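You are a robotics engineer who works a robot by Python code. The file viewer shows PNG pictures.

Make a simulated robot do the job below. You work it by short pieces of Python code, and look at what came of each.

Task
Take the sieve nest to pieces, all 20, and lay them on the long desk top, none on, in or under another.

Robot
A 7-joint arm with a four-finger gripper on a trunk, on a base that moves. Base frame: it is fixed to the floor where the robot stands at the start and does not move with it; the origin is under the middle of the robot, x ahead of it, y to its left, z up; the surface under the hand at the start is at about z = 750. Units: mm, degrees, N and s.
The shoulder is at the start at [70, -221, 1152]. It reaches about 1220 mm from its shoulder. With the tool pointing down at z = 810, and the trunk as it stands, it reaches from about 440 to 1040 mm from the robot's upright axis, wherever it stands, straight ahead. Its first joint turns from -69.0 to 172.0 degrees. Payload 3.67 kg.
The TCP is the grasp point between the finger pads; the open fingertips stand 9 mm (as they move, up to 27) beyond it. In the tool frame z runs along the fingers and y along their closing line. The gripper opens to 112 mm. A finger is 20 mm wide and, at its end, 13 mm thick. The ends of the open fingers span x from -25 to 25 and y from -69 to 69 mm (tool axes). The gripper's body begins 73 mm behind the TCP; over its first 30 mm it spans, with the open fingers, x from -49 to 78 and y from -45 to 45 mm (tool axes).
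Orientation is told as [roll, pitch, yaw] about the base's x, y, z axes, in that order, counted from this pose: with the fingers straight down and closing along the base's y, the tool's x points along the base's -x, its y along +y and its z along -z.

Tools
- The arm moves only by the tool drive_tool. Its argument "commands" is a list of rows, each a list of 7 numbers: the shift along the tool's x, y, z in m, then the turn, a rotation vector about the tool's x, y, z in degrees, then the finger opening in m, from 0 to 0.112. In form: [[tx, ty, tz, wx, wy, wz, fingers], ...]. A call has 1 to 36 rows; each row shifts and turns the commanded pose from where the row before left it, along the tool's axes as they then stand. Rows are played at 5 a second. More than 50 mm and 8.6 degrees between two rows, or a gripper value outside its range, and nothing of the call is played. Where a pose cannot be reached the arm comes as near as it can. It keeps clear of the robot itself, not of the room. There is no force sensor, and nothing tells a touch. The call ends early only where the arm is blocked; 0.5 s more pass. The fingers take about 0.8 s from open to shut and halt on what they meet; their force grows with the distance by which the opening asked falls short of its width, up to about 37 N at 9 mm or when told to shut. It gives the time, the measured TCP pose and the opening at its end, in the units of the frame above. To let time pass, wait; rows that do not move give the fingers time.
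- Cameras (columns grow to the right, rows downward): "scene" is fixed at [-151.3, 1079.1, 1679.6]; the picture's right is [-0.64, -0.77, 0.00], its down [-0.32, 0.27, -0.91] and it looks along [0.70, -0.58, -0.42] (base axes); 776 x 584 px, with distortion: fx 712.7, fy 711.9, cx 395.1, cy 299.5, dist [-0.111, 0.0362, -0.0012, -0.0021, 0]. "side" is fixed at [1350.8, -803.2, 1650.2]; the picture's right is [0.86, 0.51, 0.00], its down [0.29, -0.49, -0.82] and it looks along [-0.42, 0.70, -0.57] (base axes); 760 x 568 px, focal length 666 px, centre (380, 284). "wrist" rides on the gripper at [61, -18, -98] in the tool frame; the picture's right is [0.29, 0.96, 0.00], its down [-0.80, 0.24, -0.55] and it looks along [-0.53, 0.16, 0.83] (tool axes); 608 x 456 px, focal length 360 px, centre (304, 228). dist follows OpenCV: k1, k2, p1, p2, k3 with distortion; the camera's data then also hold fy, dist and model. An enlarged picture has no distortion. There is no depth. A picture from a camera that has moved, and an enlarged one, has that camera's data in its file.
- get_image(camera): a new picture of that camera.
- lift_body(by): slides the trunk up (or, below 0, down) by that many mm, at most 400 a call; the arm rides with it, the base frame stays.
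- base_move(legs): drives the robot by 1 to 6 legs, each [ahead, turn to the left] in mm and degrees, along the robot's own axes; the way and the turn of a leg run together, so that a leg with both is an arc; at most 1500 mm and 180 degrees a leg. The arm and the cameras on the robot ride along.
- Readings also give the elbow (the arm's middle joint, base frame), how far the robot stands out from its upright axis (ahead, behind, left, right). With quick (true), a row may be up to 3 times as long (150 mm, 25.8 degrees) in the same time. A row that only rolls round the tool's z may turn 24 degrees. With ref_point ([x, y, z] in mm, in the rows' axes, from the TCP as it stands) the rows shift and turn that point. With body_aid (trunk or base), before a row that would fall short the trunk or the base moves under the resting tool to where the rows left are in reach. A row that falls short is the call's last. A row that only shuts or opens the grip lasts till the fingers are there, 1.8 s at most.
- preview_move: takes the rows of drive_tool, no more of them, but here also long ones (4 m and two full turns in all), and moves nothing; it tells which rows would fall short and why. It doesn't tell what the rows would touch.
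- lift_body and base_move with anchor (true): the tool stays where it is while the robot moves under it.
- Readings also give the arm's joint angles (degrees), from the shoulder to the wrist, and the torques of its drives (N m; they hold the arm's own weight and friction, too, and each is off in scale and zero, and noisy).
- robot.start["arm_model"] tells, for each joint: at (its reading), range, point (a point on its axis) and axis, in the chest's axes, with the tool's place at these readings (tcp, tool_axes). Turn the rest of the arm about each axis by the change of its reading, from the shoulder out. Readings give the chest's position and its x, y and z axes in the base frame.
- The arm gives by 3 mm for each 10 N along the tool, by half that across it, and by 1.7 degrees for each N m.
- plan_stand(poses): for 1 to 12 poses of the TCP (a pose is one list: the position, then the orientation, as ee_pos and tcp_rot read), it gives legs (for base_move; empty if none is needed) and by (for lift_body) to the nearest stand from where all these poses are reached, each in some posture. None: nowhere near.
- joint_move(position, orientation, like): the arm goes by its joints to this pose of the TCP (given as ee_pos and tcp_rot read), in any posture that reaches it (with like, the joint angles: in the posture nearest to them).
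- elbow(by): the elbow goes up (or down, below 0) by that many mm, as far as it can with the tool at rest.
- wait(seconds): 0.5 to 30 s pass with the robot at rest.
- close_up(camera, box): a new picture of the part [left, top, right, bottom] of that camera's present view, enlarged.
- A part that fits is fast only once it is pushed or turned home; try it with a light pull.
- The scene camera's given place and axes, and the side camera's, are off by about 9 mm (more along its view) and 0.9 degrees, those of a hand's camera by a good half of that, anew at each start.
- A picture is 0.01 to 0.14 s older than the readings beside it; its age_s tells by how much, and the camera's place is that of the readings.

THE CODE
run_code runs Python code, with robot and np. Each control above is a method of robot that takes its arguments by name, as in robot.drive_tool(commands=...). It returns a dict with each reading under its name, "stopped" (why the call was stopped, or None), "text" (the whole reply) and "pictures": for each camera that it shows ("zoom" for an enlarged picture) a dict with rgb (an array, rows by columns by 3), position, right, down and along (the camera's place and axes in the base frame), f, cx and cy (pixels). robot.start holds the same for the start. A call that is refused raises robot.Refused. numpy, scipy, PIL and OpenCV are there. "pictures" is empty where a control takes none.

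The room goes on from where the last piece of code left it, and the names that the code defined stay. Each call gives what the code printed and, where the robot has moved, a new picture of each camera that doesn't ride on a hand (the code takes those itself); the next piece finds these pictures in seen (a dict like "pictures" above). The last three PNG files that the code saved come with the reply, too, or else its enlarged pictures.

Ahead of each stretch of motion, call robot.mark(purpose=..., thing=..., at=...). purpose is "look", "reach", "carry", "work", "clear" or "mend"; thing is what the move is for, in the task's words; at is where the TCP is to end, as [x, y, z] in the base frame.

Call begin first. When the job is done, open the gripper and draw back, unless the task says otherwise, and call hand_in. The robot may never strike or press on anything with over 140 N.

Request:
begin()

```text
The code runs in /workdir/runs/start0.
clock: 0.0
ee_pos: [653.2, -285.3, 1364.9]
tcp_rot: [0.0, 0.0, 0.0]
grip_width: 111.9
joint angles: [169.6, 23.3, 17.2, 95.0, -25.5, -82.2, 18.0]
joint torques: [20.82, -10.84, 9.33, -11.44, 0.04, 0.08, -0.26]
elbow: [190.1, -417.4, 1619.3]
trunk travel left (down, up): [-600.0, 240.0]
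robot x, y, heading: [2.1, 2.6, -0.0]
stands out: [704.0, 280.0, 300.0, 506.0]
chest position: [0.0, -0.8, 1150.5]
chest axes: [[1.0, 0.0, -0.0001], [0.0, 1.0, 0.0004], [0.0001, -0.0004, 1.0]]
at 0 s; pictures: scene, side
```

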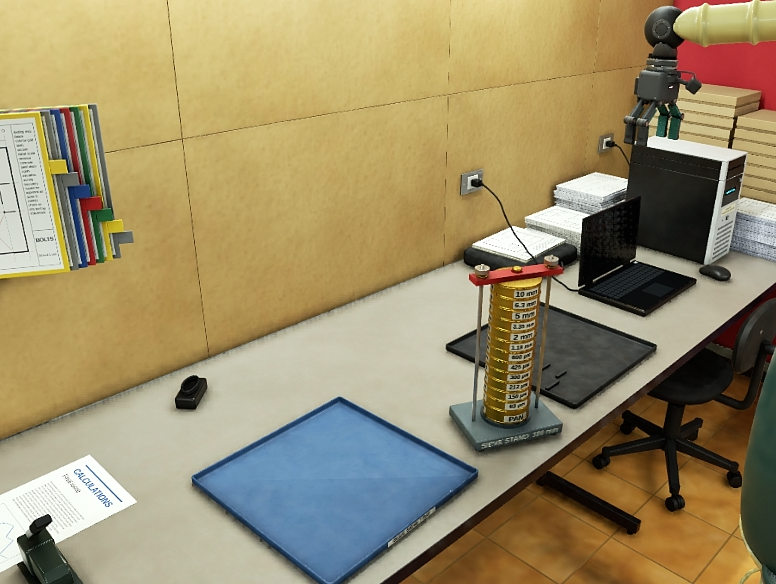

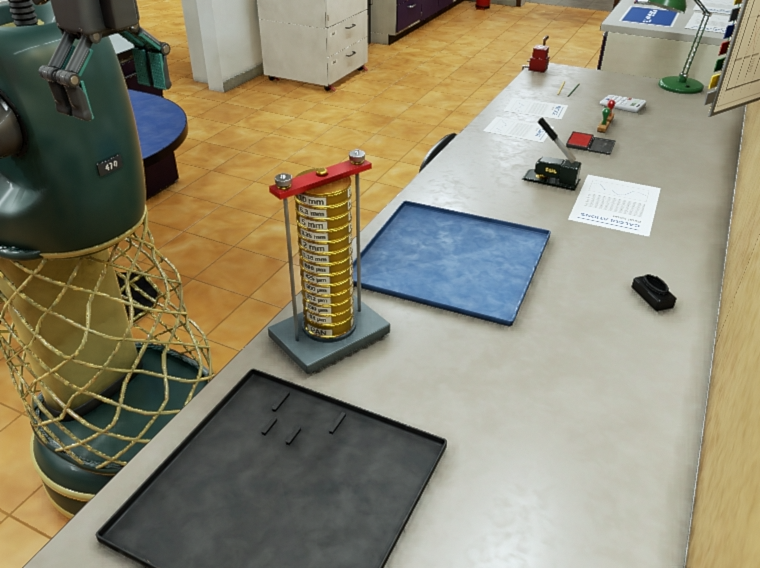

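```python
import numpy as np, json
from PIL import Image
s=robot.start
print({k:v for k,v in s.items() if k not in('pictures',)})
def save(p,name):
    Image.fromarray(p['rgb']).save(name)
r=robot.close_up(camera='scene',box=[440,240,590,460]); save(r['pictures']['zoom'],'a.png')
print({k:v for k,v in r['pictures']['zoom'].items() if k!='rgb'}, r['pictures']['zoom']['rgb'].shape)
r=robot.close_up(camera='side',box=[240,130,420,390]); save(r['pictures']['zoom'],'b.png')
r=robot.get_image(camera='wrist'); save(r['pictures']['wrist'],'c.png')
print(r['text'])
```

```text
{'stopped': None, 'text': 'clock: 0.0\nee_pos: [653.2, -285.3, 1364.9]\ntcp_rot: [0.0, 0.0, 0.0]\ngrip_width: 111.9\njoint angles: [169.6, 23.3, 17.2, 95.0, -25.5, -82.2, 18.0]\njoint torques: [20.82, -10.84, 9.33, -11.44, 0.04, 0.08, -0.26]\nelbow: [190.1, -417.4, 1619.3]\ntrunk travel left (down, up): [-600.0, 240.0]\nrobot x, y, heading: [2.1, 2.6, -0.0]\nstands out: [704.0, 280.0, 300.0, 506.0]\nchest position: [0.0, -0.8, 1150.5]\nchest axes: [[1.0, 0.0, -0.0001], [0.0, 1.0, 0.0004], [0.0001, -0.0004, 1.0]]', 'clock': 0.0, 'ee_pos': [653.2, -285.3, 1364.9], 'tcp_rot': [0.0, 0.0, 0.0], 'grip_width': 111.9, 'joint angles': [169.6, 23.3, 17.2, 95.0, -25.5, -82.2, 18.0], 'joint torques': [20.82, -10.84, 9.33, -11.44, 0.04, 0.08, -0.26], 'elbow': [190.1, -417.4, 1619.3], 'trunk travel left (down, up)': [-600.0, 240.0], 'robot x, y, heading': [2.1, 2.6, -0.0], 'stands out': [704.0, 280.0, 300.0, 506.0], 'chest position': [0.0, -0.8, 1150.5], 'chest axes': [[1.0, 0.0, -0.0001], [0.0, 1.0, 0.0004], [0.0001, -0.0004, 1.0]], 'arm_model': {'at': [169.6, 23.34, 17.23, 95.02, -25.46, -82.15, 18.01], 'range': [[-66.0, 170.0], [-23.0, 147.0], [-147.0, 147.0], [2.0, 144.0], [-164.0, 164.0], [-115.0, 115.0], [-172.0,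 172.0]], 'point': [[69.9, -135.7, 0.1], [69.9, -221.0, 0.2], [95.7, -282.8, 141.1], [191.1, -416.9, 467.8], [345.0, -383.5, 479.6], [652.6, -283.7, 435.3], [652.6, -283.7, 380.3]], 'axis': [[0.0, -1.0, 0.0004], [0.9836, -0.0001, -0.1805], [0.1657, -0.3957, 0.9033], [-0.2232, 0.8771, 0.4252], [0.9424, 0.3056, -0.1359], [0.3086, -0.9512, 0.0008], [0.0008, -0.0006, -1.0]], 'slides': [False, False, False, False, False, False, False], 'tcp': [652.8, -283.8, 213.8], 'tool_axes': [[-1.0, 0.0006, -0.0008], [0.0006, 1.0, -0.0006], [0.0008, -0.0006, -1.0]]}}
{'position': array([-151.3, 1079.1, 1679.6]), 'right': array([-0.6385, -0.7697,  0.    ]), 'down': array([-0.3221,  0.2672, -0.9082]), 'along': array([ 0.699 , -0.5799, -0.4185]), 'f': 1862.2, 'cx': 70.3, 'cy': 156.9, 'age_s': 0.029} (584, 776, 3)
taken
at 0 s; pictures: a.png, b.png, c.png
```

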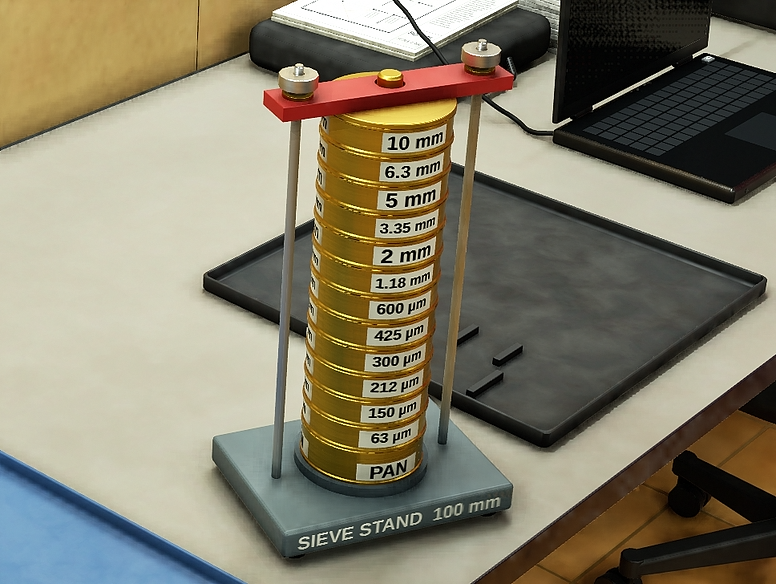

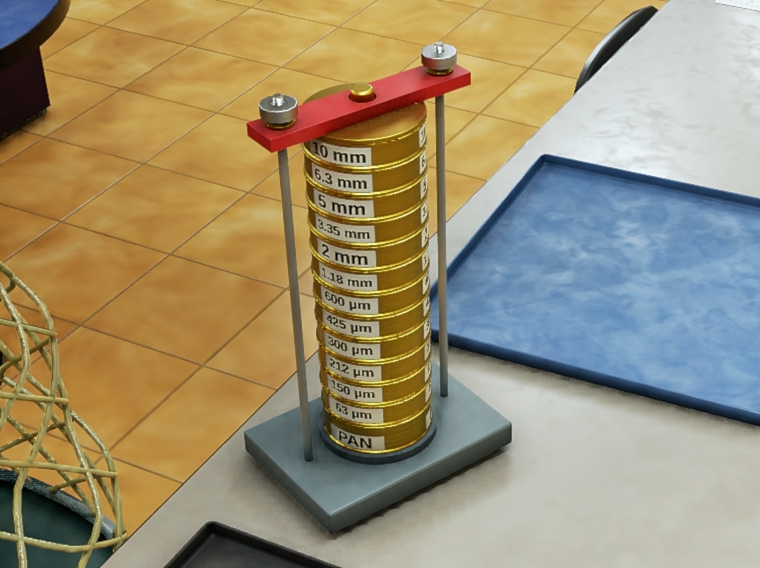

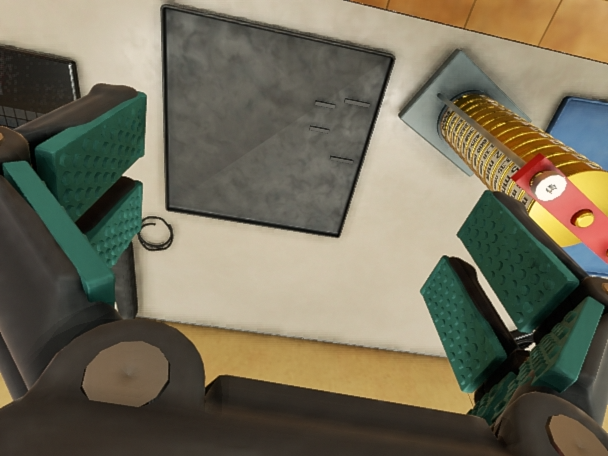

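```python
Z={}
def cu(cam,box,name):
    r=robot.close_up(camera=cam,box=box); p=r['pictures']['zoom']; Z[name]=p; save(p,name+'.png'); return p
cu('scene',[465,245,575,305],'a'); cu('side',[262,140,382,215],'b'); cu('wrist',[490,140,608,260],'c')
```

```text
at 0 s; pictures: a.png, b.png, c.png
```

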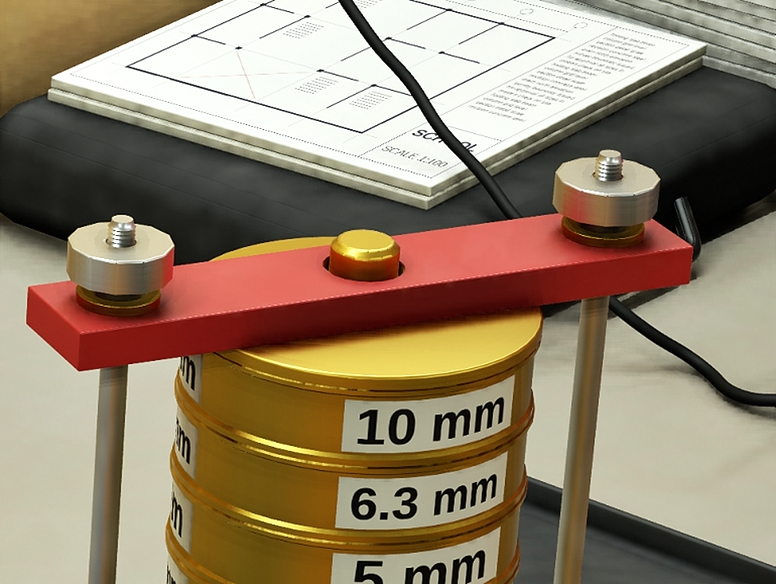

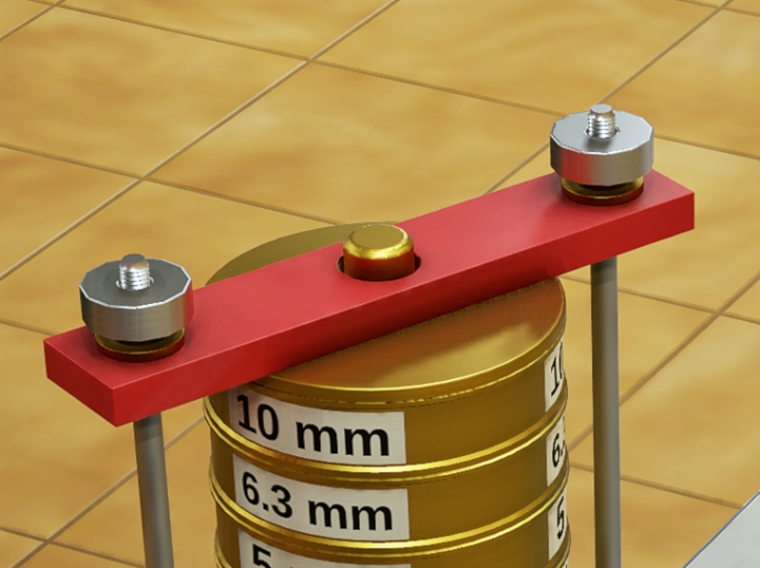

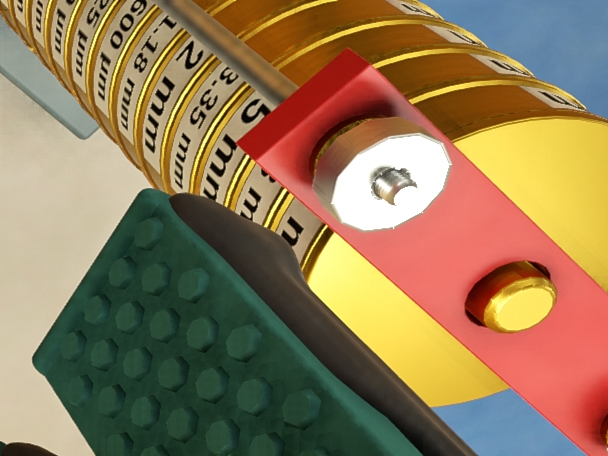

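```python
cu('scene',[360,470,490,570],'d'); cu('scene',[440,370,575,470],'e'); cu('side',[255,280,405,390],'f')
```

```text
at 0 s; pictures: d.png, e.png, f.png
```

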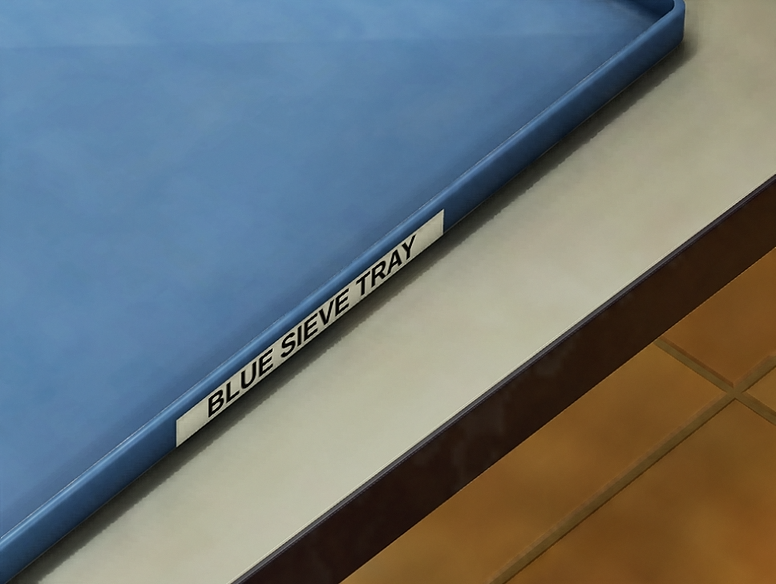

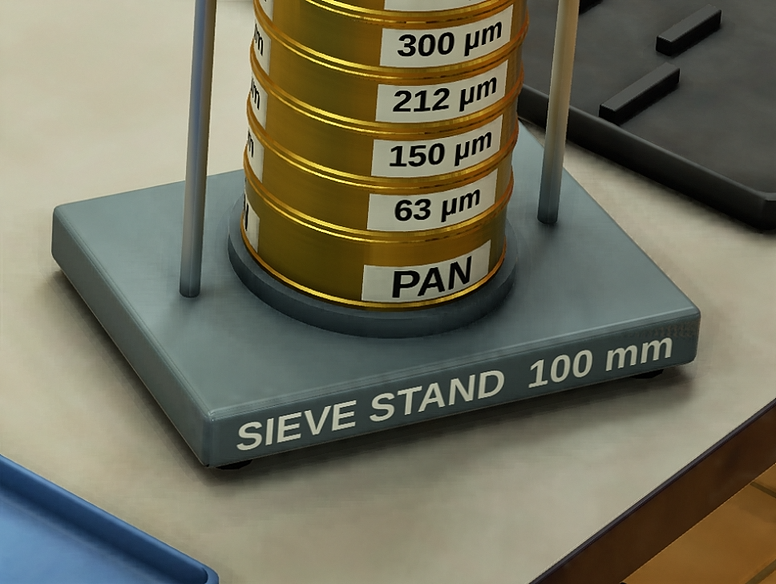

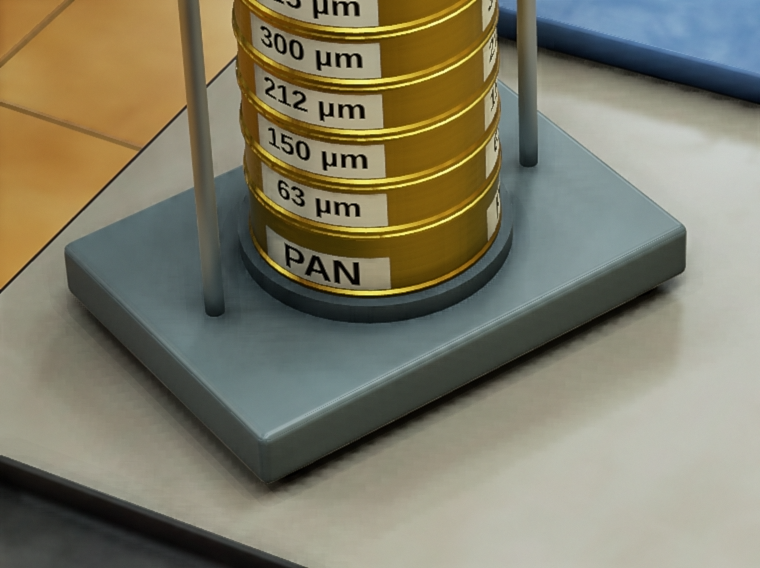

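```python
import cv2
from scipy.spatial.transform import Rotation as Rot
def ray(p,u,v):
    if p.get('dist') is not None:
        K=np.array([[p['f'],0,p['cx']],[0,p.get('fy',p['f']),p['cy']],[0,0,1.]])
        x,y=cv2.undistortPoints(np.array([[[u,v]]],float),K,np.array(p['dist'],float)).ravel()
    else:
        x=(u-p['cx'])/p['f']; y=(v-p['cy'])/p['f']
    d=np.array(p['right'])*x+np.array(p['down'])*y+np.array(p['along'])
    return np.array(p['position'],float), d/np.linalg.norm(d)
def proj(p,X):
    X=np.atleast_2d(np.array(X,float))-p['position']
    c=np.stack([X@p['right'],X@p['down'],X@p['along']],1)
    if p.get('dist') is not None:
        K=np.array([[p['f'],0,p['cx']],[0,p.get('fy',p['f']),p['cy']],[0,0,1.]])
        return cv2.projectPoints(c,np.zeros(3),np.zeros(3),K,np.array(p['dist'],float))[0].reshape(-1,2)
    return np.stack([p['cx']+p['f']*c[:,0]/c[:,2],p['cy']+p['f']*c[:,1]/c[:,2]],1)
def tri(*obs):
    A=np.zeros((3,3));b=np.zeros(3);R=[]
    for p,u,v in obs:
        o,d=ray(p,u,v);M=np.eye(3)-np.outer(d,d);A+=M;b+=M@o;R.append((o,M))
    X=np.linalg.solve(A,b)
    return X.round(1),[round(float(np.linalg.norm(M@(X-o))),1) for o,M in R]
def onz(p,u,v,z):
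    o,d=ray(p,u,v);return (o+d*(z-o[2])/d[2]).round(1)
S0=robot.get_image(camera='scene')['pictures']['scene'];D0=robot.get_image(camera='side')['pictures']['side'];W0=robot.get_image(camera='wrist')['pictures']['wrist']
print({k:v for k,v in S0.items() if k!='rgb'});print({k:v for k,v in W0.items() if k!='rgb'})
print('rodL(+y)',tri((Z['a'],122,219),(Z['b'],601,108)))
print('rodR(-y)',tri((Z['a'],609,154),(Z['b'],134,259)),tri((Z['a'],609,154),(Z['b'],134,259),(Z['c'],403,196)))
print('knob',tri((Z['a'],365,240),(Z['b'],378,236)),tri((Z['a'],365,240),(Z['b'],378,236),(Z['c'],523,303)))
print('rodL foot',tri((Z['e'],189,293),(Z['f'],528,163)))
print('rodR foot',tri((Z['e'],548,221),(Z['f'],214,313)))
print('corner far +y',tri((Z['e'],54,208),(Z['f'],685,228)))
print('corner near -y',tri((Z['e'],699,313),(Z['f'],66,249)))
for n,(u,v) in dict(b1=(192,479),b2=(339,398),b3=(478,471),k1=(446,346),k2=(575,404),k3=(657,346),wall1=(0,440),wall2=(207,358),wall3=(445,265),edge1=(378,583),edge2=(776,290),obj=(190,400),paper=(136,502),paper2=(90,455),lap=(578,293),lap2=(645,316),pad=(464,262),cable=(575,292)).items(): print(n,onz(S0,u,v,760 if n[0] in 'bk' else 750))
for n,(u,v) in dict(b1=(550,231),b2=(511,323),b4=(405,202),k1=(446,441),k2=(253,370),k3=(97,535),wall1=(686,567),wall2=(742,130),edge1=(25,567),edge2=(525,66),obj=(655,298),paper=(569,219),paper2=(650,236)).items(): print(n,onz(D0,u,v,760 if n[0] in 'bk' else 750))
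for n,(u,v) in dict(k1=(340,236),k2=(394,55),k3=(163,5),k4=(167,209),wall1=(140,318),wall2=(445,357),edge1=(350,2),edge2=(607,66),cable=(173,233),lap=(77,62)).items(): print(n,onz(W0,u,v,760 if n[0] in 'bk' else 750))
```

```text
{'position': array([-151.3, 1079.1, 1679.6]), 'right': array([-0.6385, -0.7697,  0.    ]), 'down': array([-0.3221,  0.2672, -0.9082]), 'along': array([ 0.699 , -0.5799, -0.4185]), 'f': 712.7, 'cx': 395.1, 'cy': 299.5, 'fy': 711.9, 'dist': array([-0.111 ,  0.0362, -0.0012, -0.0021,  0.    ]), 'model': 'radial', 'age_s': 0.029}
{'position': array([ 591.2, -303.1, 1463.1]), 'right': array([-2.885e-01,  9.575e-01,  2.000e-04]), 'down': array([0.7972, 0.2401, 0.5538]), 'along': array([ 0.5303,  0.1599, -0.8327]), 'f': 359.5, 'cx': 304.0, 'cy': 228.0, 'age_s': 0.033}
rodL(+y) (array([ 739.8,  126.7, 1161.1]), [7.2, 7.2])
rodR(-y) (array([ 682.8,  -15. , 1160.7]), [7.5, 7.5]) (array([ 682.1,  -18.8, 1157.8]), [5.1, 10.9, 7.7])
knob (array([ 711.2,   56. , 1144.4]), [7.3, 7.3]) (array([ 708.2,   53.9, 1140.4]), [4.9, 11.6, 9.9])
rodL foot (array([736.5, 129.4, 795.6]), [6.0, 6.0])
rodR foot (array([680.8, -14.6, 795. ]), [6.3, 6.3])
corner far +y (array([813.9, 126.6, 794.2]), [5.9, 5.9])
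corner near -y (array([604. , -11.2, 793.6]), [6.4, 6.4])
b1 [979.9 671.  760. ]
b2 [1038.7  264.9  760. ]
b3 [633.5 208.4 760. ]
k1 [1065.2 -109.   760. ]
k2 [ 659.8 -145.3  760. ]
k3 [ 690.8 -552.9  760. ]
wall1 [1385.  950.  750.]
wall2 [1433.8  414.1  750. ]
wall3 [1511.7 -526.7  750. ]
edge1 [538.1 544.2 750. ]
edge2 [  649.6 -1230.2   750. ]
obj [1270.7  539.7  750. ]
paper [995.2 784.6 750. ]
paper2 [1203.6  805.5  750. ]
lap [1064.7 -692.2  750. ]
lap2 [ 828.7 -712.   750. ]
pad [1489.6 -597.9  750. ]
cable [1075.9 -691.1  750. ]
b1 [960.5 721.9 760. ]
b2 [1017.7  304.4  760. ]
b4 [555.6 667.4 760. ]
k1 [1043.9  -64.4  760. ]
k2 [637.6 -95.1 760. ]
k3 [ 672.1 -502.   760. ]
wall1 [1449.1  -92.5  750. ]
wall2 [1303.2 1756.1  750. ]
edge1 [ 617.  -588.8  750. ]
edge2 [ 386.1 2061.8  750. ]
obj [1262.2  571.8  750. ]
paper [979.3 827.8 750. ]
paper2 [1189.9  848.5  750. ]
k1 [1036.1  -79.3  760. ]
k2 [ 638.8 -121.4  760. ]
k3 [ 680.2 -521.   760. ]
k4 [1079.  -480.6  760. ]
wall1 [1476.2 -525.8  750. ]
wall2 [1382.3  396.2  750. ]
edge1 [ 586.5 -223.7  750. ]
edge2 [543.7 262.8 750. ]
cable [1150.  -463.6  750. ]
lap [ 816.8 -667.   750. ]
at 0 s; pictures: none, as the robot has not moved
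```

```python
r=robot.preview_move(commands=[[-0.05,0.3,0.1,0,0,0,0.06]]); print(r)
cu('scene',[600,0,730,160],'g'); cu('side',[20,0,190,130],'h')
cu('wrist',[300,30,540,260],'i')
```

```text
{'stopped': None, 'text': 'every row is in reach', 'every row is in reach': '', 'pictures': {}}
at 0 s; pictures: scene, side, g.png, h.png, i.png
```

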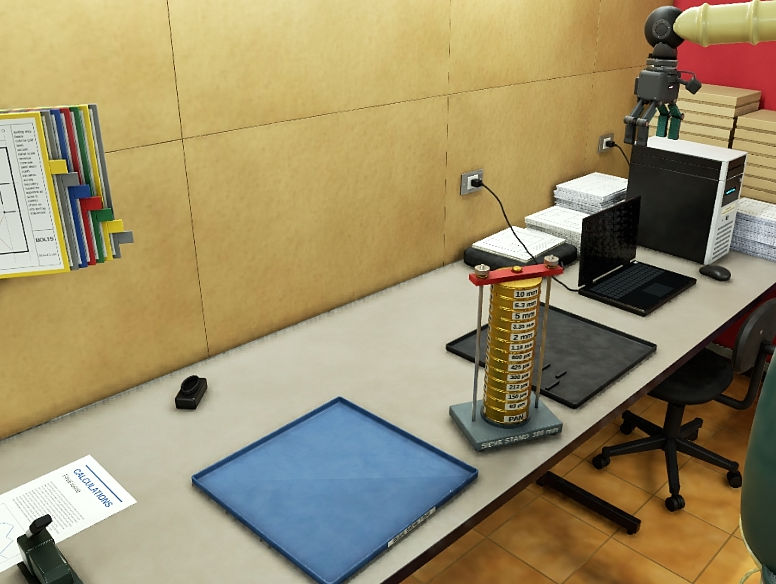

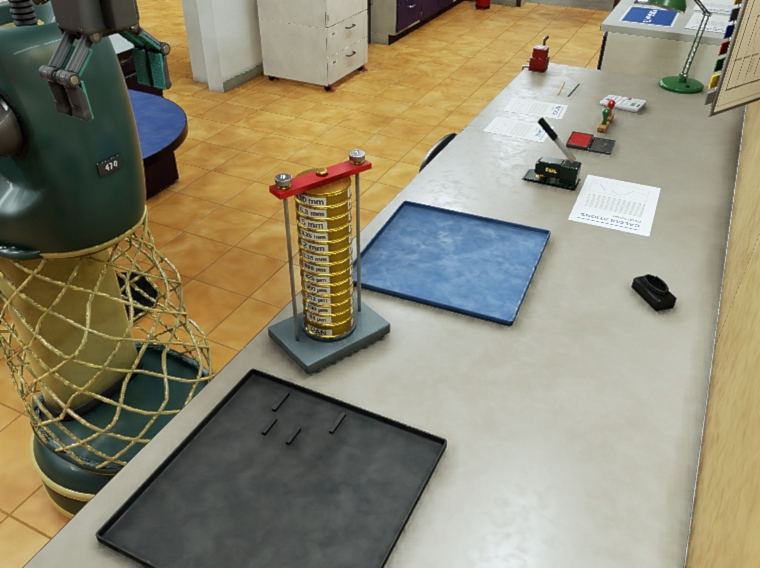

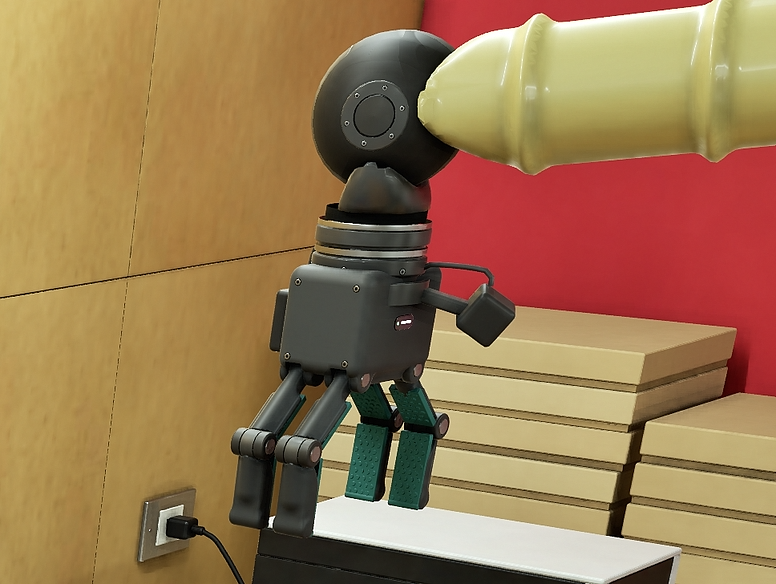

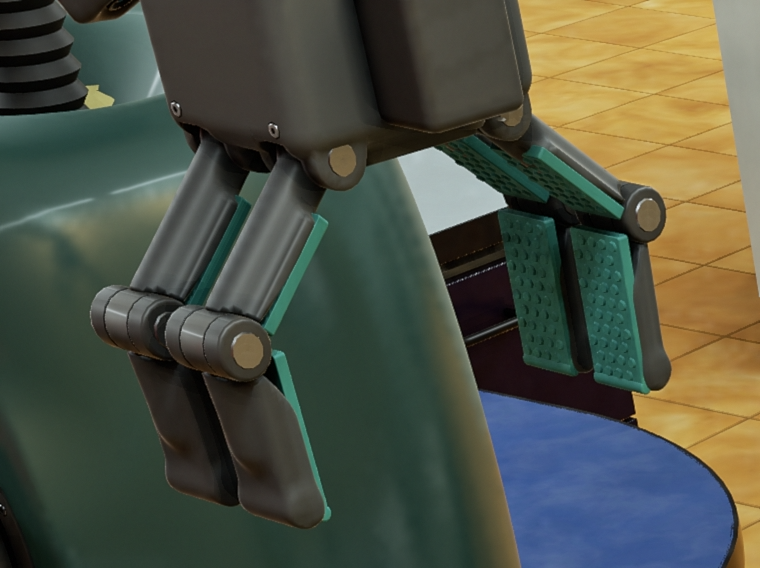

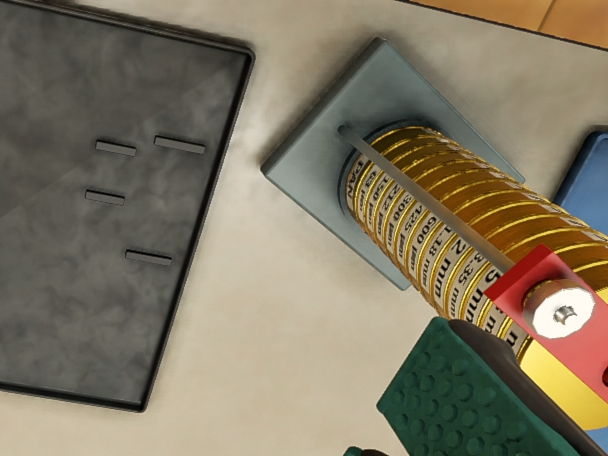

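```python
from PIL import ImageDraw
def R_of(rot):
    return Rot.from_euler('xyz',rot,degrees=True).as_matrix()@np.diag([-1.,1,-1])
P0=np.array(robot.start['ee_pos']);R0=R_of(robot.start['tcp_rot'])
def mark_img(p,pts,name,col=(255,0,255),r=3):
    im=Image.fromarray(p['rgb']).copy();d=ImageDraw.Draw(im)
    for u,v in proj(p,pts):
        d.line([u-r,v,u+r,v],fill=col);d.line([u,v-r,u,v+r],fill=col)
    im.save(name+'.png')
tips=np.array([[x,y,9] for x in(-25,-5,5,25) for y in(-56,56)])
tw=P0+tips@R0.T
p=cu('wrist',[20,70,200,260],'j');mark_img(p,tw,'j');print(proj(p,tw).round(1))
p=cu('wrist',[400,170,590,330],'k');mark_img(p,tw,'k');print(proj(p,tw).round(1))
mark_img(Z['g'],tw,'g');print(proj(Z['g'],tw).round(1));print(proj(Z['h'],tw).round(1))
```

```text
[[ 317.9  384.7]
 [ 996.5  541.6]
 [ 323.   269.2]
 [1053.7  453.5]
 [ 326.   203.4]
 [1085.8  404.1]
 [ 332.8   51.4]
 [1158.3  292.3]]
[[-729.3  171.8]
 [  76.6  358.1]
 [-723.2   34.7]
 [ 144.5  253.5]
 [-719.7  -43.4]
 [ 182.5  194.9]
 [-711.6 -223.9]
 [ 268.7   62.1]]
[[326.  509.1]
 [223.1 533.9]
 [354.5 514.3]
 [251.9 539.6]
 [369.  516.9]
 [266.5 542.4]
 [398.3 522.2]
 [296.2 548.2]]
[[303.3 546.5]
 [616.3 422.3]
 [253.2 532.1]
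 [567.8 410.4]
 [228.6 525. ]
 [543.9 404.6]
 [180.2 511. ]
 [496.8 393. ]]
at 0 s; pictures: j.png, k.png, g.png
```

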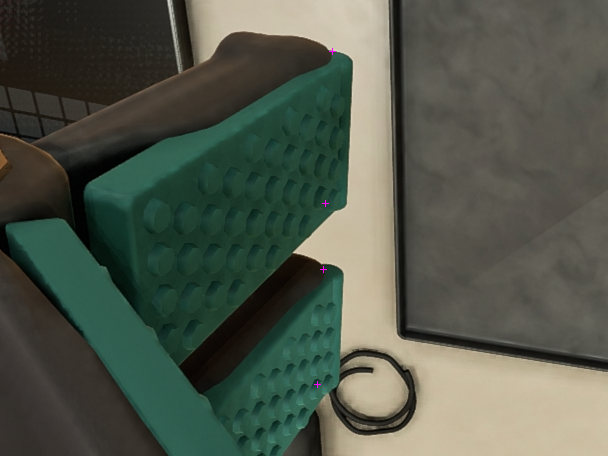

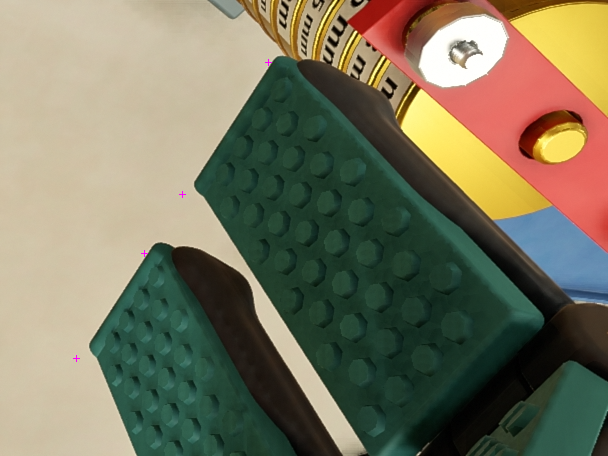

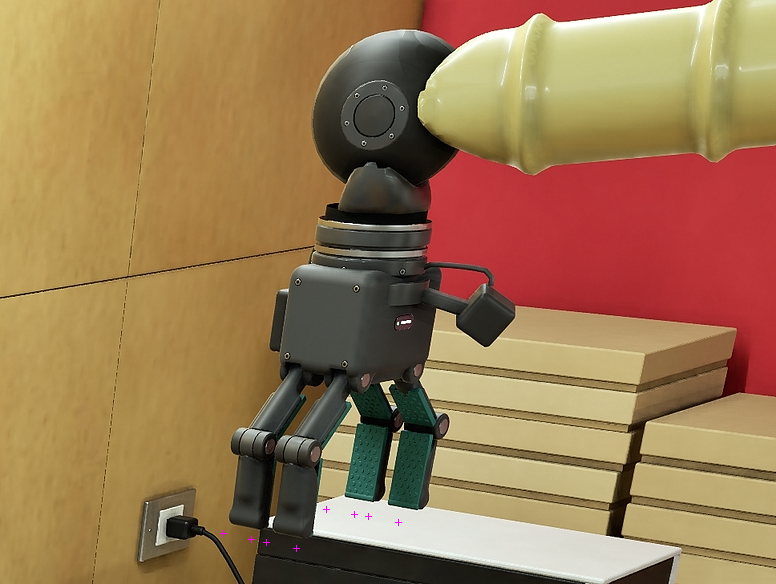

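```python
cu('scene',[320,385,490,513],'l'); cu('scene',[530,290,670,415],'m'); cu('side',[240,355,460,520],'n')
```

```text
at 0 s; pictures: l.png, m.png, n.png
```

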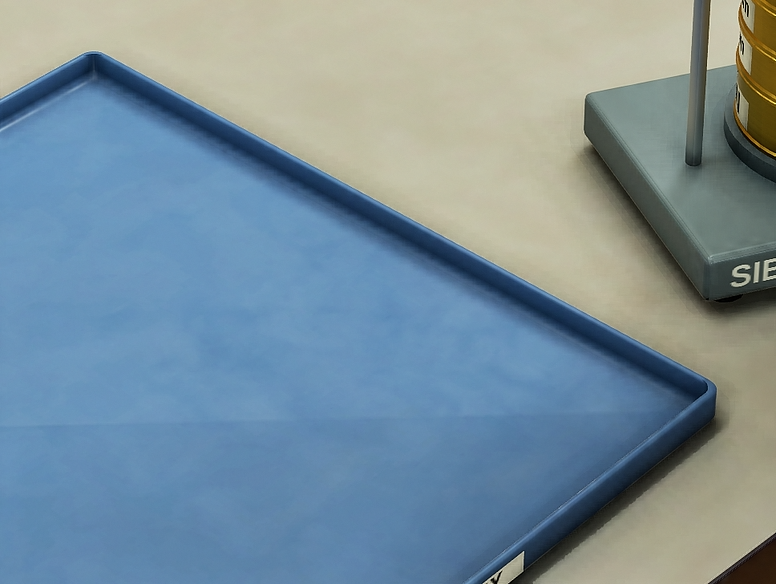

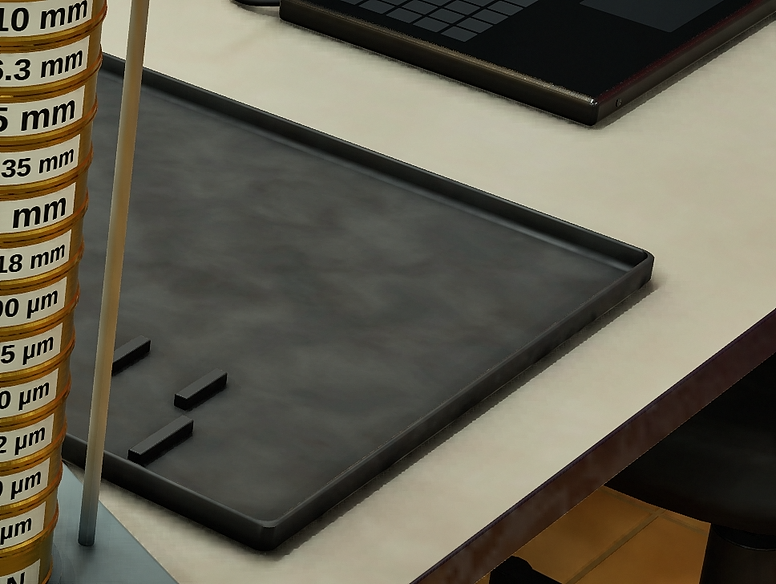

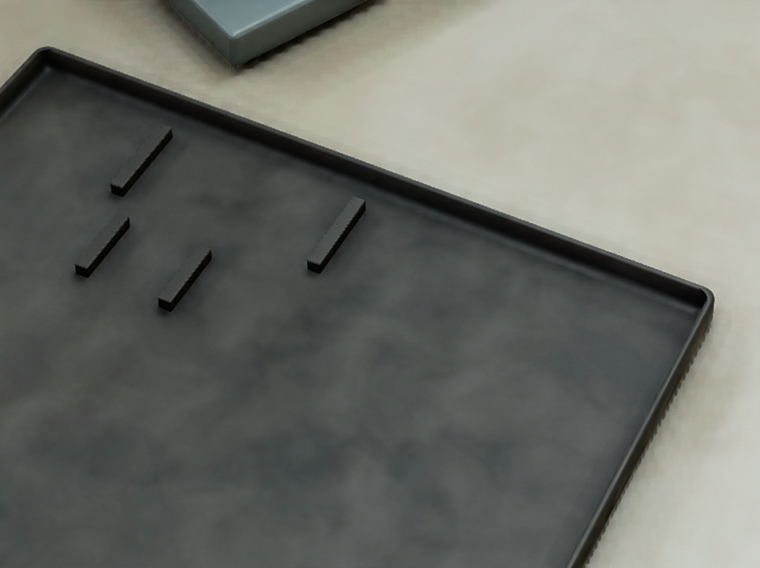

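```python
from scipy.optimize import least_squares
CAM={}
def camname(p):
    if np.allclose(p['position'],S0['position']): return 'scene'
    if np.allclose(p['position'],D0['position']): return 'side'
    return 'wrist'
def cor(p,c=None):
    if c is None: c=CAM[camname(p)]
    A=np.stack([p['right'],p['down'],p['along']],1)
    q=dict(p); q['position']=p['position']+A@c[:3]
    B=A@Rot.from_rotvec(np.radians(c[3:])).as_matrix()
    q['right'],q['down'],q['along']=B.T
    return q
OBS=[] # name,pic,u,v,sigma
def ob(n,p,u,v,s=1.5): OBS.append((n,p,u,v,s))
ob('rodL',Z['a'],122,219);ob('rodL',Z['b'],601,108)
ob('rodR',Z['a'],609,154);ob('rodR',Z['b'],134,259);ob('rodR',Z['c'],403,196,3)
ob('knob',Z['a'],365,240,2);ob('knob',Z['b'],378,236,2);ob('knob',Z['c'],523,303,3)
ob('footL',Z['e'],189,291);ob('footL',Z['f'],528,160)
ob('footR',Z['e'],548,219);ob('footR',Z['f'],214,310);ob('footR',Z['i'],344,131)
ob('sFL',Z['e'],54,208,3);ob('sFL',Z['f'],685,228,3)
ob('sNR',Z['e'],698,313,3);ob('sNR',Z['f'],67,249,3);ob('sNR',Z['i'],380,38,2)
ob('sFR',Z['f'],265,440,3);ob('sFR',Z['i'],263,169,2)
ob('sNL',Z['e'],210,417,3);ob('sNL',Z['i'],524,180,2)
ob('barRn',Z['a'],692,247,2);ob('barRn',Z['b'],45,339,2);ob('barRn',Z['c'],357,52,5)
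ob('barRf',Z['b'],114,389,2);ob('barRf',Z['c'],240,143,5)
ob('barLf',Z['a'],28,287,2);ob('barLf',Z['b'],694,193,2)
ob('barLn',Z['a'],80,332,2)
ob('k2',Z['m'],268,525,2);ob('k2',Z['n'],47,50,2);ob('k2',Z['i'],253,51,1.5)
ob('k1',Z['n'],710,293,2);ob('k1',Z['i'],143,410,1.5);ob('k1',S0,447,345,1)
ob('k3',Z['m'],650,255,2);ob('k3',D0,98,535,1);ob('k3',W0,164,6,1)
ob('b2',Z['l'],93,54,2);ob('b2',D0,511,321,1)
ob('b1',S0,193,478,1);ob('b1',D0,549,231,1)
ob('rib1',Z['m'],160,438,2);ob('rib1',Z['n'],141,158,1.5);ob('rib1',Z['i'],180,143,1.5)
ob('rib2',Z['m'],201,383,2);ob('rib2',Z['n'],102,243,1.5);ob('rib2',Z['i'],116,147,1.5)
FIX={}
def fixp(n,t): FIX[n]=P0+R0@np.array(t,float)
# pad tip corners
for n,t in dict(t1=(25,-56,9),t2=(5,-56,9),t3=(-5,-56,9),t4=(-25,-56,9),t5=(25,56,9),t6=(5,56,9),t7=(-5,56,9),t8=(-25,56,9)).items(): fixp(n,t)
ob('t1',Z['j'],353,54,5);ob('t2',Z['j'],347,208,5);ob('t3',Z['j'],343,266,5);ob('t4',Z['j'],339,387,5)
ob('t5',Z['k'],279,55,5);ob('t6',Z['k'],194,186,5);ob('t7',Z['k'],157,242,5);ob('t8',Z['k'],89,346,5)
ob('t4',Z['g'],345,497,3);ob('t1',Z['g'],420,509,3);ob('t8',Z['h'],647,394,4);ob('t5',Z['h'],524,366,4)
ob('wr',Z['g'],386,107,3); FIX['wr']=P0+R0@np.array([0,0,-221.5])
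LM={}
def ba(verbose=True):
    names=[n for n in dict.fromkeys(o[0] for o in OBS) if n not in FIX and sum(o[0]==n for o in OBS)>1]
    x0=np.concatenate([CAM.get(c,np.zeros(6)) for c in('scene','side','wrist')]+[LM[n] if n in LM else tri(*[(o[1],o[2],o[3]) for o in OBS if o[0]==n])[0] for n in names])
    use=[o for o in OBS if o[0] in names or o[0] in FIX]
    def res(x):
        C=dict(scene=x[:6],side=x[6:12],wrist=x[12:18]);L=dict(FIX);L.update({n:x[18+3*i:21+3*i] for i,n in enumerate(names)})
        r=[]
        for n,p,u,v,s in use: r+=list((proj(cor(p,C[camname(p)]),L[n])[0]-(u,v))/s)
        r+=list(x[:6]/[5,5,8,.6,.6,.6])+list(x[6:12]/[5,5,8,.6,.6,.6])+list(x[12:18]/[3,3,4,.35,.35,.35])
        r+=list((L['rodL'][:2]-L['footL'][:2])/1)+list((L['rodR'][:2]-L['footR'][:2])/1)+[(L['rodL'][2]-L['rodR'][2])/.3]
        zs=[L[n][2] for n in('k1','k2','k3','b1','b2')]; r+=list((np.array(zs)-np.mean(zs))/1)
        zs=[L[n][2] for n in('sFL','sNR','sFR','sNL')]; r+=list((np.array(zs)-np.mean(zs))/1)
        return np.array(r)
    s=least_squares(res,x0,loss='soft_l1');x=s.x
    CAM.update(scene=x[:6],side=x[6:12],wrist=x[12:18]);LM.update({n:x[18+3*i:21+3*i] for i,n in enumerate(names)})
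    if verbose:
        for k in CAM: print(k,CAM[k].round(2))
        for n in names: print(n,LM[n].round(1))
        rr=res(x)
        for i,o in enumerate(use):
            if np.abs(rr[2*i:2*i+2]).max()>1.8: print('  res',o[0],camname(o[1]),(rr[2*i:2*i+2]*o[4]).round(1))
ba()
def topview(p,z=750,x0=450,x1=1550,y0=-800,y1=1000,s=2.):
    q=cor(p);xs=np.arange(x1,x0,-s);ys=np.arange(y1,y0,-s)
    Y,X=np.meshgrid(ys,xs);pts=np.stack([X.ravel(),Y.ravel(),np.full(X.size,z)],1)
    uv=proj(q,pts).astype(np.float32).reshape(X.shape+(2,))
    im=Image.fromarray(cv2.remap(p['rgb'],uv[...,0],uv[...,1],cv2.INTER_LINEAR));d=ImageDraw.Draw(im)
    for x in range(int(np.ceil(x0/100))*100,x1,100): d.line([0,(x1-x)/s,im.width,(x1-x)/s],fill=(0,160,0));d.text((2,(x1-x)/s),str(x),fill=(255,0,0))
    for y in range(int(np.ceil(y0/100))*100,y1,100): d.line([(y1-y)/s,0,(y1-y)/s,im.height],fill=(0,160,0));d.text(((y1-y)/s,2),str(y),fill=(255,0,0))
    return im
topview(S0).save('a.png');topview(D0).save('b.png')
```

```text
scene [ 4.3  -0.36  2.14 -0.37 -0.4  -0.21]
side [-3.97 -2.64 -5.29 -0.67 -0.1  -0.5 ]
wrist [-1.54 -1.09 -2.07 -0.84 -0.25  0.44]
rodL [ 738.2  126.4 1150.4]
rodR [ 684.5  -19.3 1150.3]
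knob [ 711.2   53.6 1133.6]
footL [738.  126.5 782.3]
footR [683.7 -19.3 781.9]
sFL [815.3 125.1 779.5]
sNR [607.8 -18.6 779.1]
sFR [743.3 -68.5 779.3]
sNL [679.  174.7 779.4]
barRn [ 661.2  -31.7 1125.3]
barRf [ 695.7  -45.7 1126.3]
barLf [ 761.9  138.4 1125.2]
k2 [ 650.3 -120.2  766.1]
k1 [1049.5  -83.5  766.3]
k3 [ 686.9 -519.3  766.1]
b2 [1021.1  283.9  766.1]
b1 [962.7 681.6 765.9]
rib1 [ 744.2 -153.   759.2]
rib2 [ 765.2 -212.2  760.4]
  res footR wrist [-2.4 -4.2]
  res sFR wrist [1.8 3.8]
  res barRn wrist [10.2  9.7]
  res barRf wrist [ 5.6 19.5]
  res wr scene [5.5 0.4]
at 0 s; pictures: a.png, b.png
```

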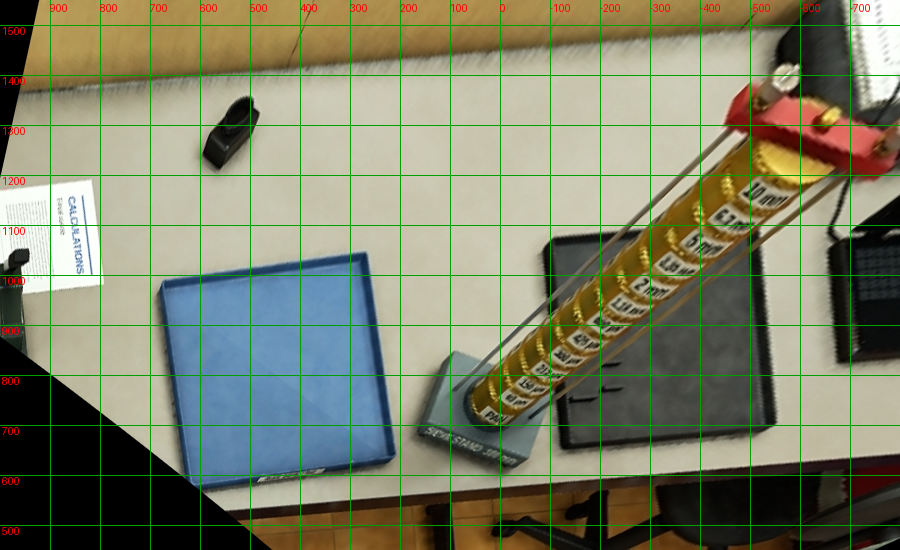

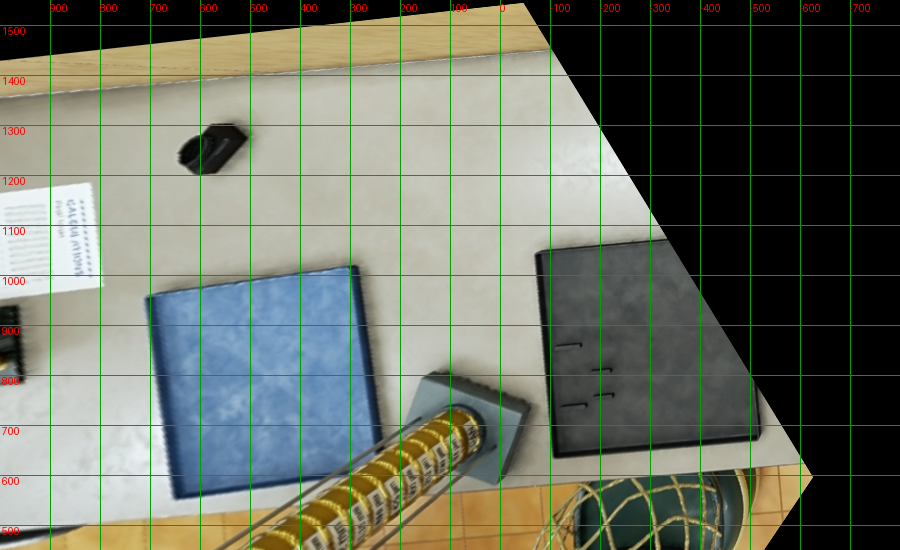

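```python
def circ(c,r,z,n=90):
    t=np.linspace(0,2*np.pi,n);return np.stack([c[0]+r*np.cos(t),c[1]+r*np.sin(t),np.full(n,z)],1)
def overlay(p,curves,name,pts=(),col=(255,0,255)):
    q=cor(p);im=Image.fromarray(p['rgb']).copy();d=ImageDraw.Draw(im)
    for c in curves:
        for u,v in proj(q,c): d.point([u,v],fill=col)
    for P in pts:
        u,v=proj(q,P)[0];d.line([u-4,v,u+4,v],fill=(0,255,255));d.line([u,v-4,u,v+4],fill=(0,255,255))
    im.save(name+'.png')
p=cu('side',[0,170,330,568],'o');overlay(p,[circ((0,0),300,z,200) for z in(0,150,300)]+[circ((0,0),200,750,200)],'o')
q=cor(S0)
for n,uv in dict(w1=(675,510),w2=(737,485),w3=(600,468),f1=(545,487),f2=(635,533),w4=(630,430)).items(): print(n,onz(q,*uv,0))
print('seat',onz(q,690,385,470),'back',onz(q,762,335,750))
C=np.array([711.2,53.6])
overlay(Z['a'],[circ(C,52,1111,200),circ(C,10,1133,40),circ(LM['rodL'],15,1143,60),circ(LM['rodR'],15,1143,60),circ(LM['rodL'],12,1129,60),circ(LM['rodR'],12,1129,60)],'a')
overlay(Z['b'],[circ(C,52,1111,200),circ(C,10,1133,40),circ(LM['rodL'],15,1143,60),circ(LM['rodR'],15,1143,60),circ(LM['rodL'],12,1129,60),circ(LM['rodR'],12,1129,60)],'b')
```

```text
w1 [ 675.1 -855.3    0. ]
w2 [  594.7 -1148.8     0. ]
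w3 [ 989.3 -846.4    0. ]
f1 [1052.9 -605.2    0. ]
f2 [ 702.6 -653.     0. ]
w4 [ 1057.3 -1140.7     0. ]
seat [ 734.3 -884.5  470. ] back [ 533.5 -840.3  750. ]
at 0 s; pictures: o.png, a.png, b.png
```

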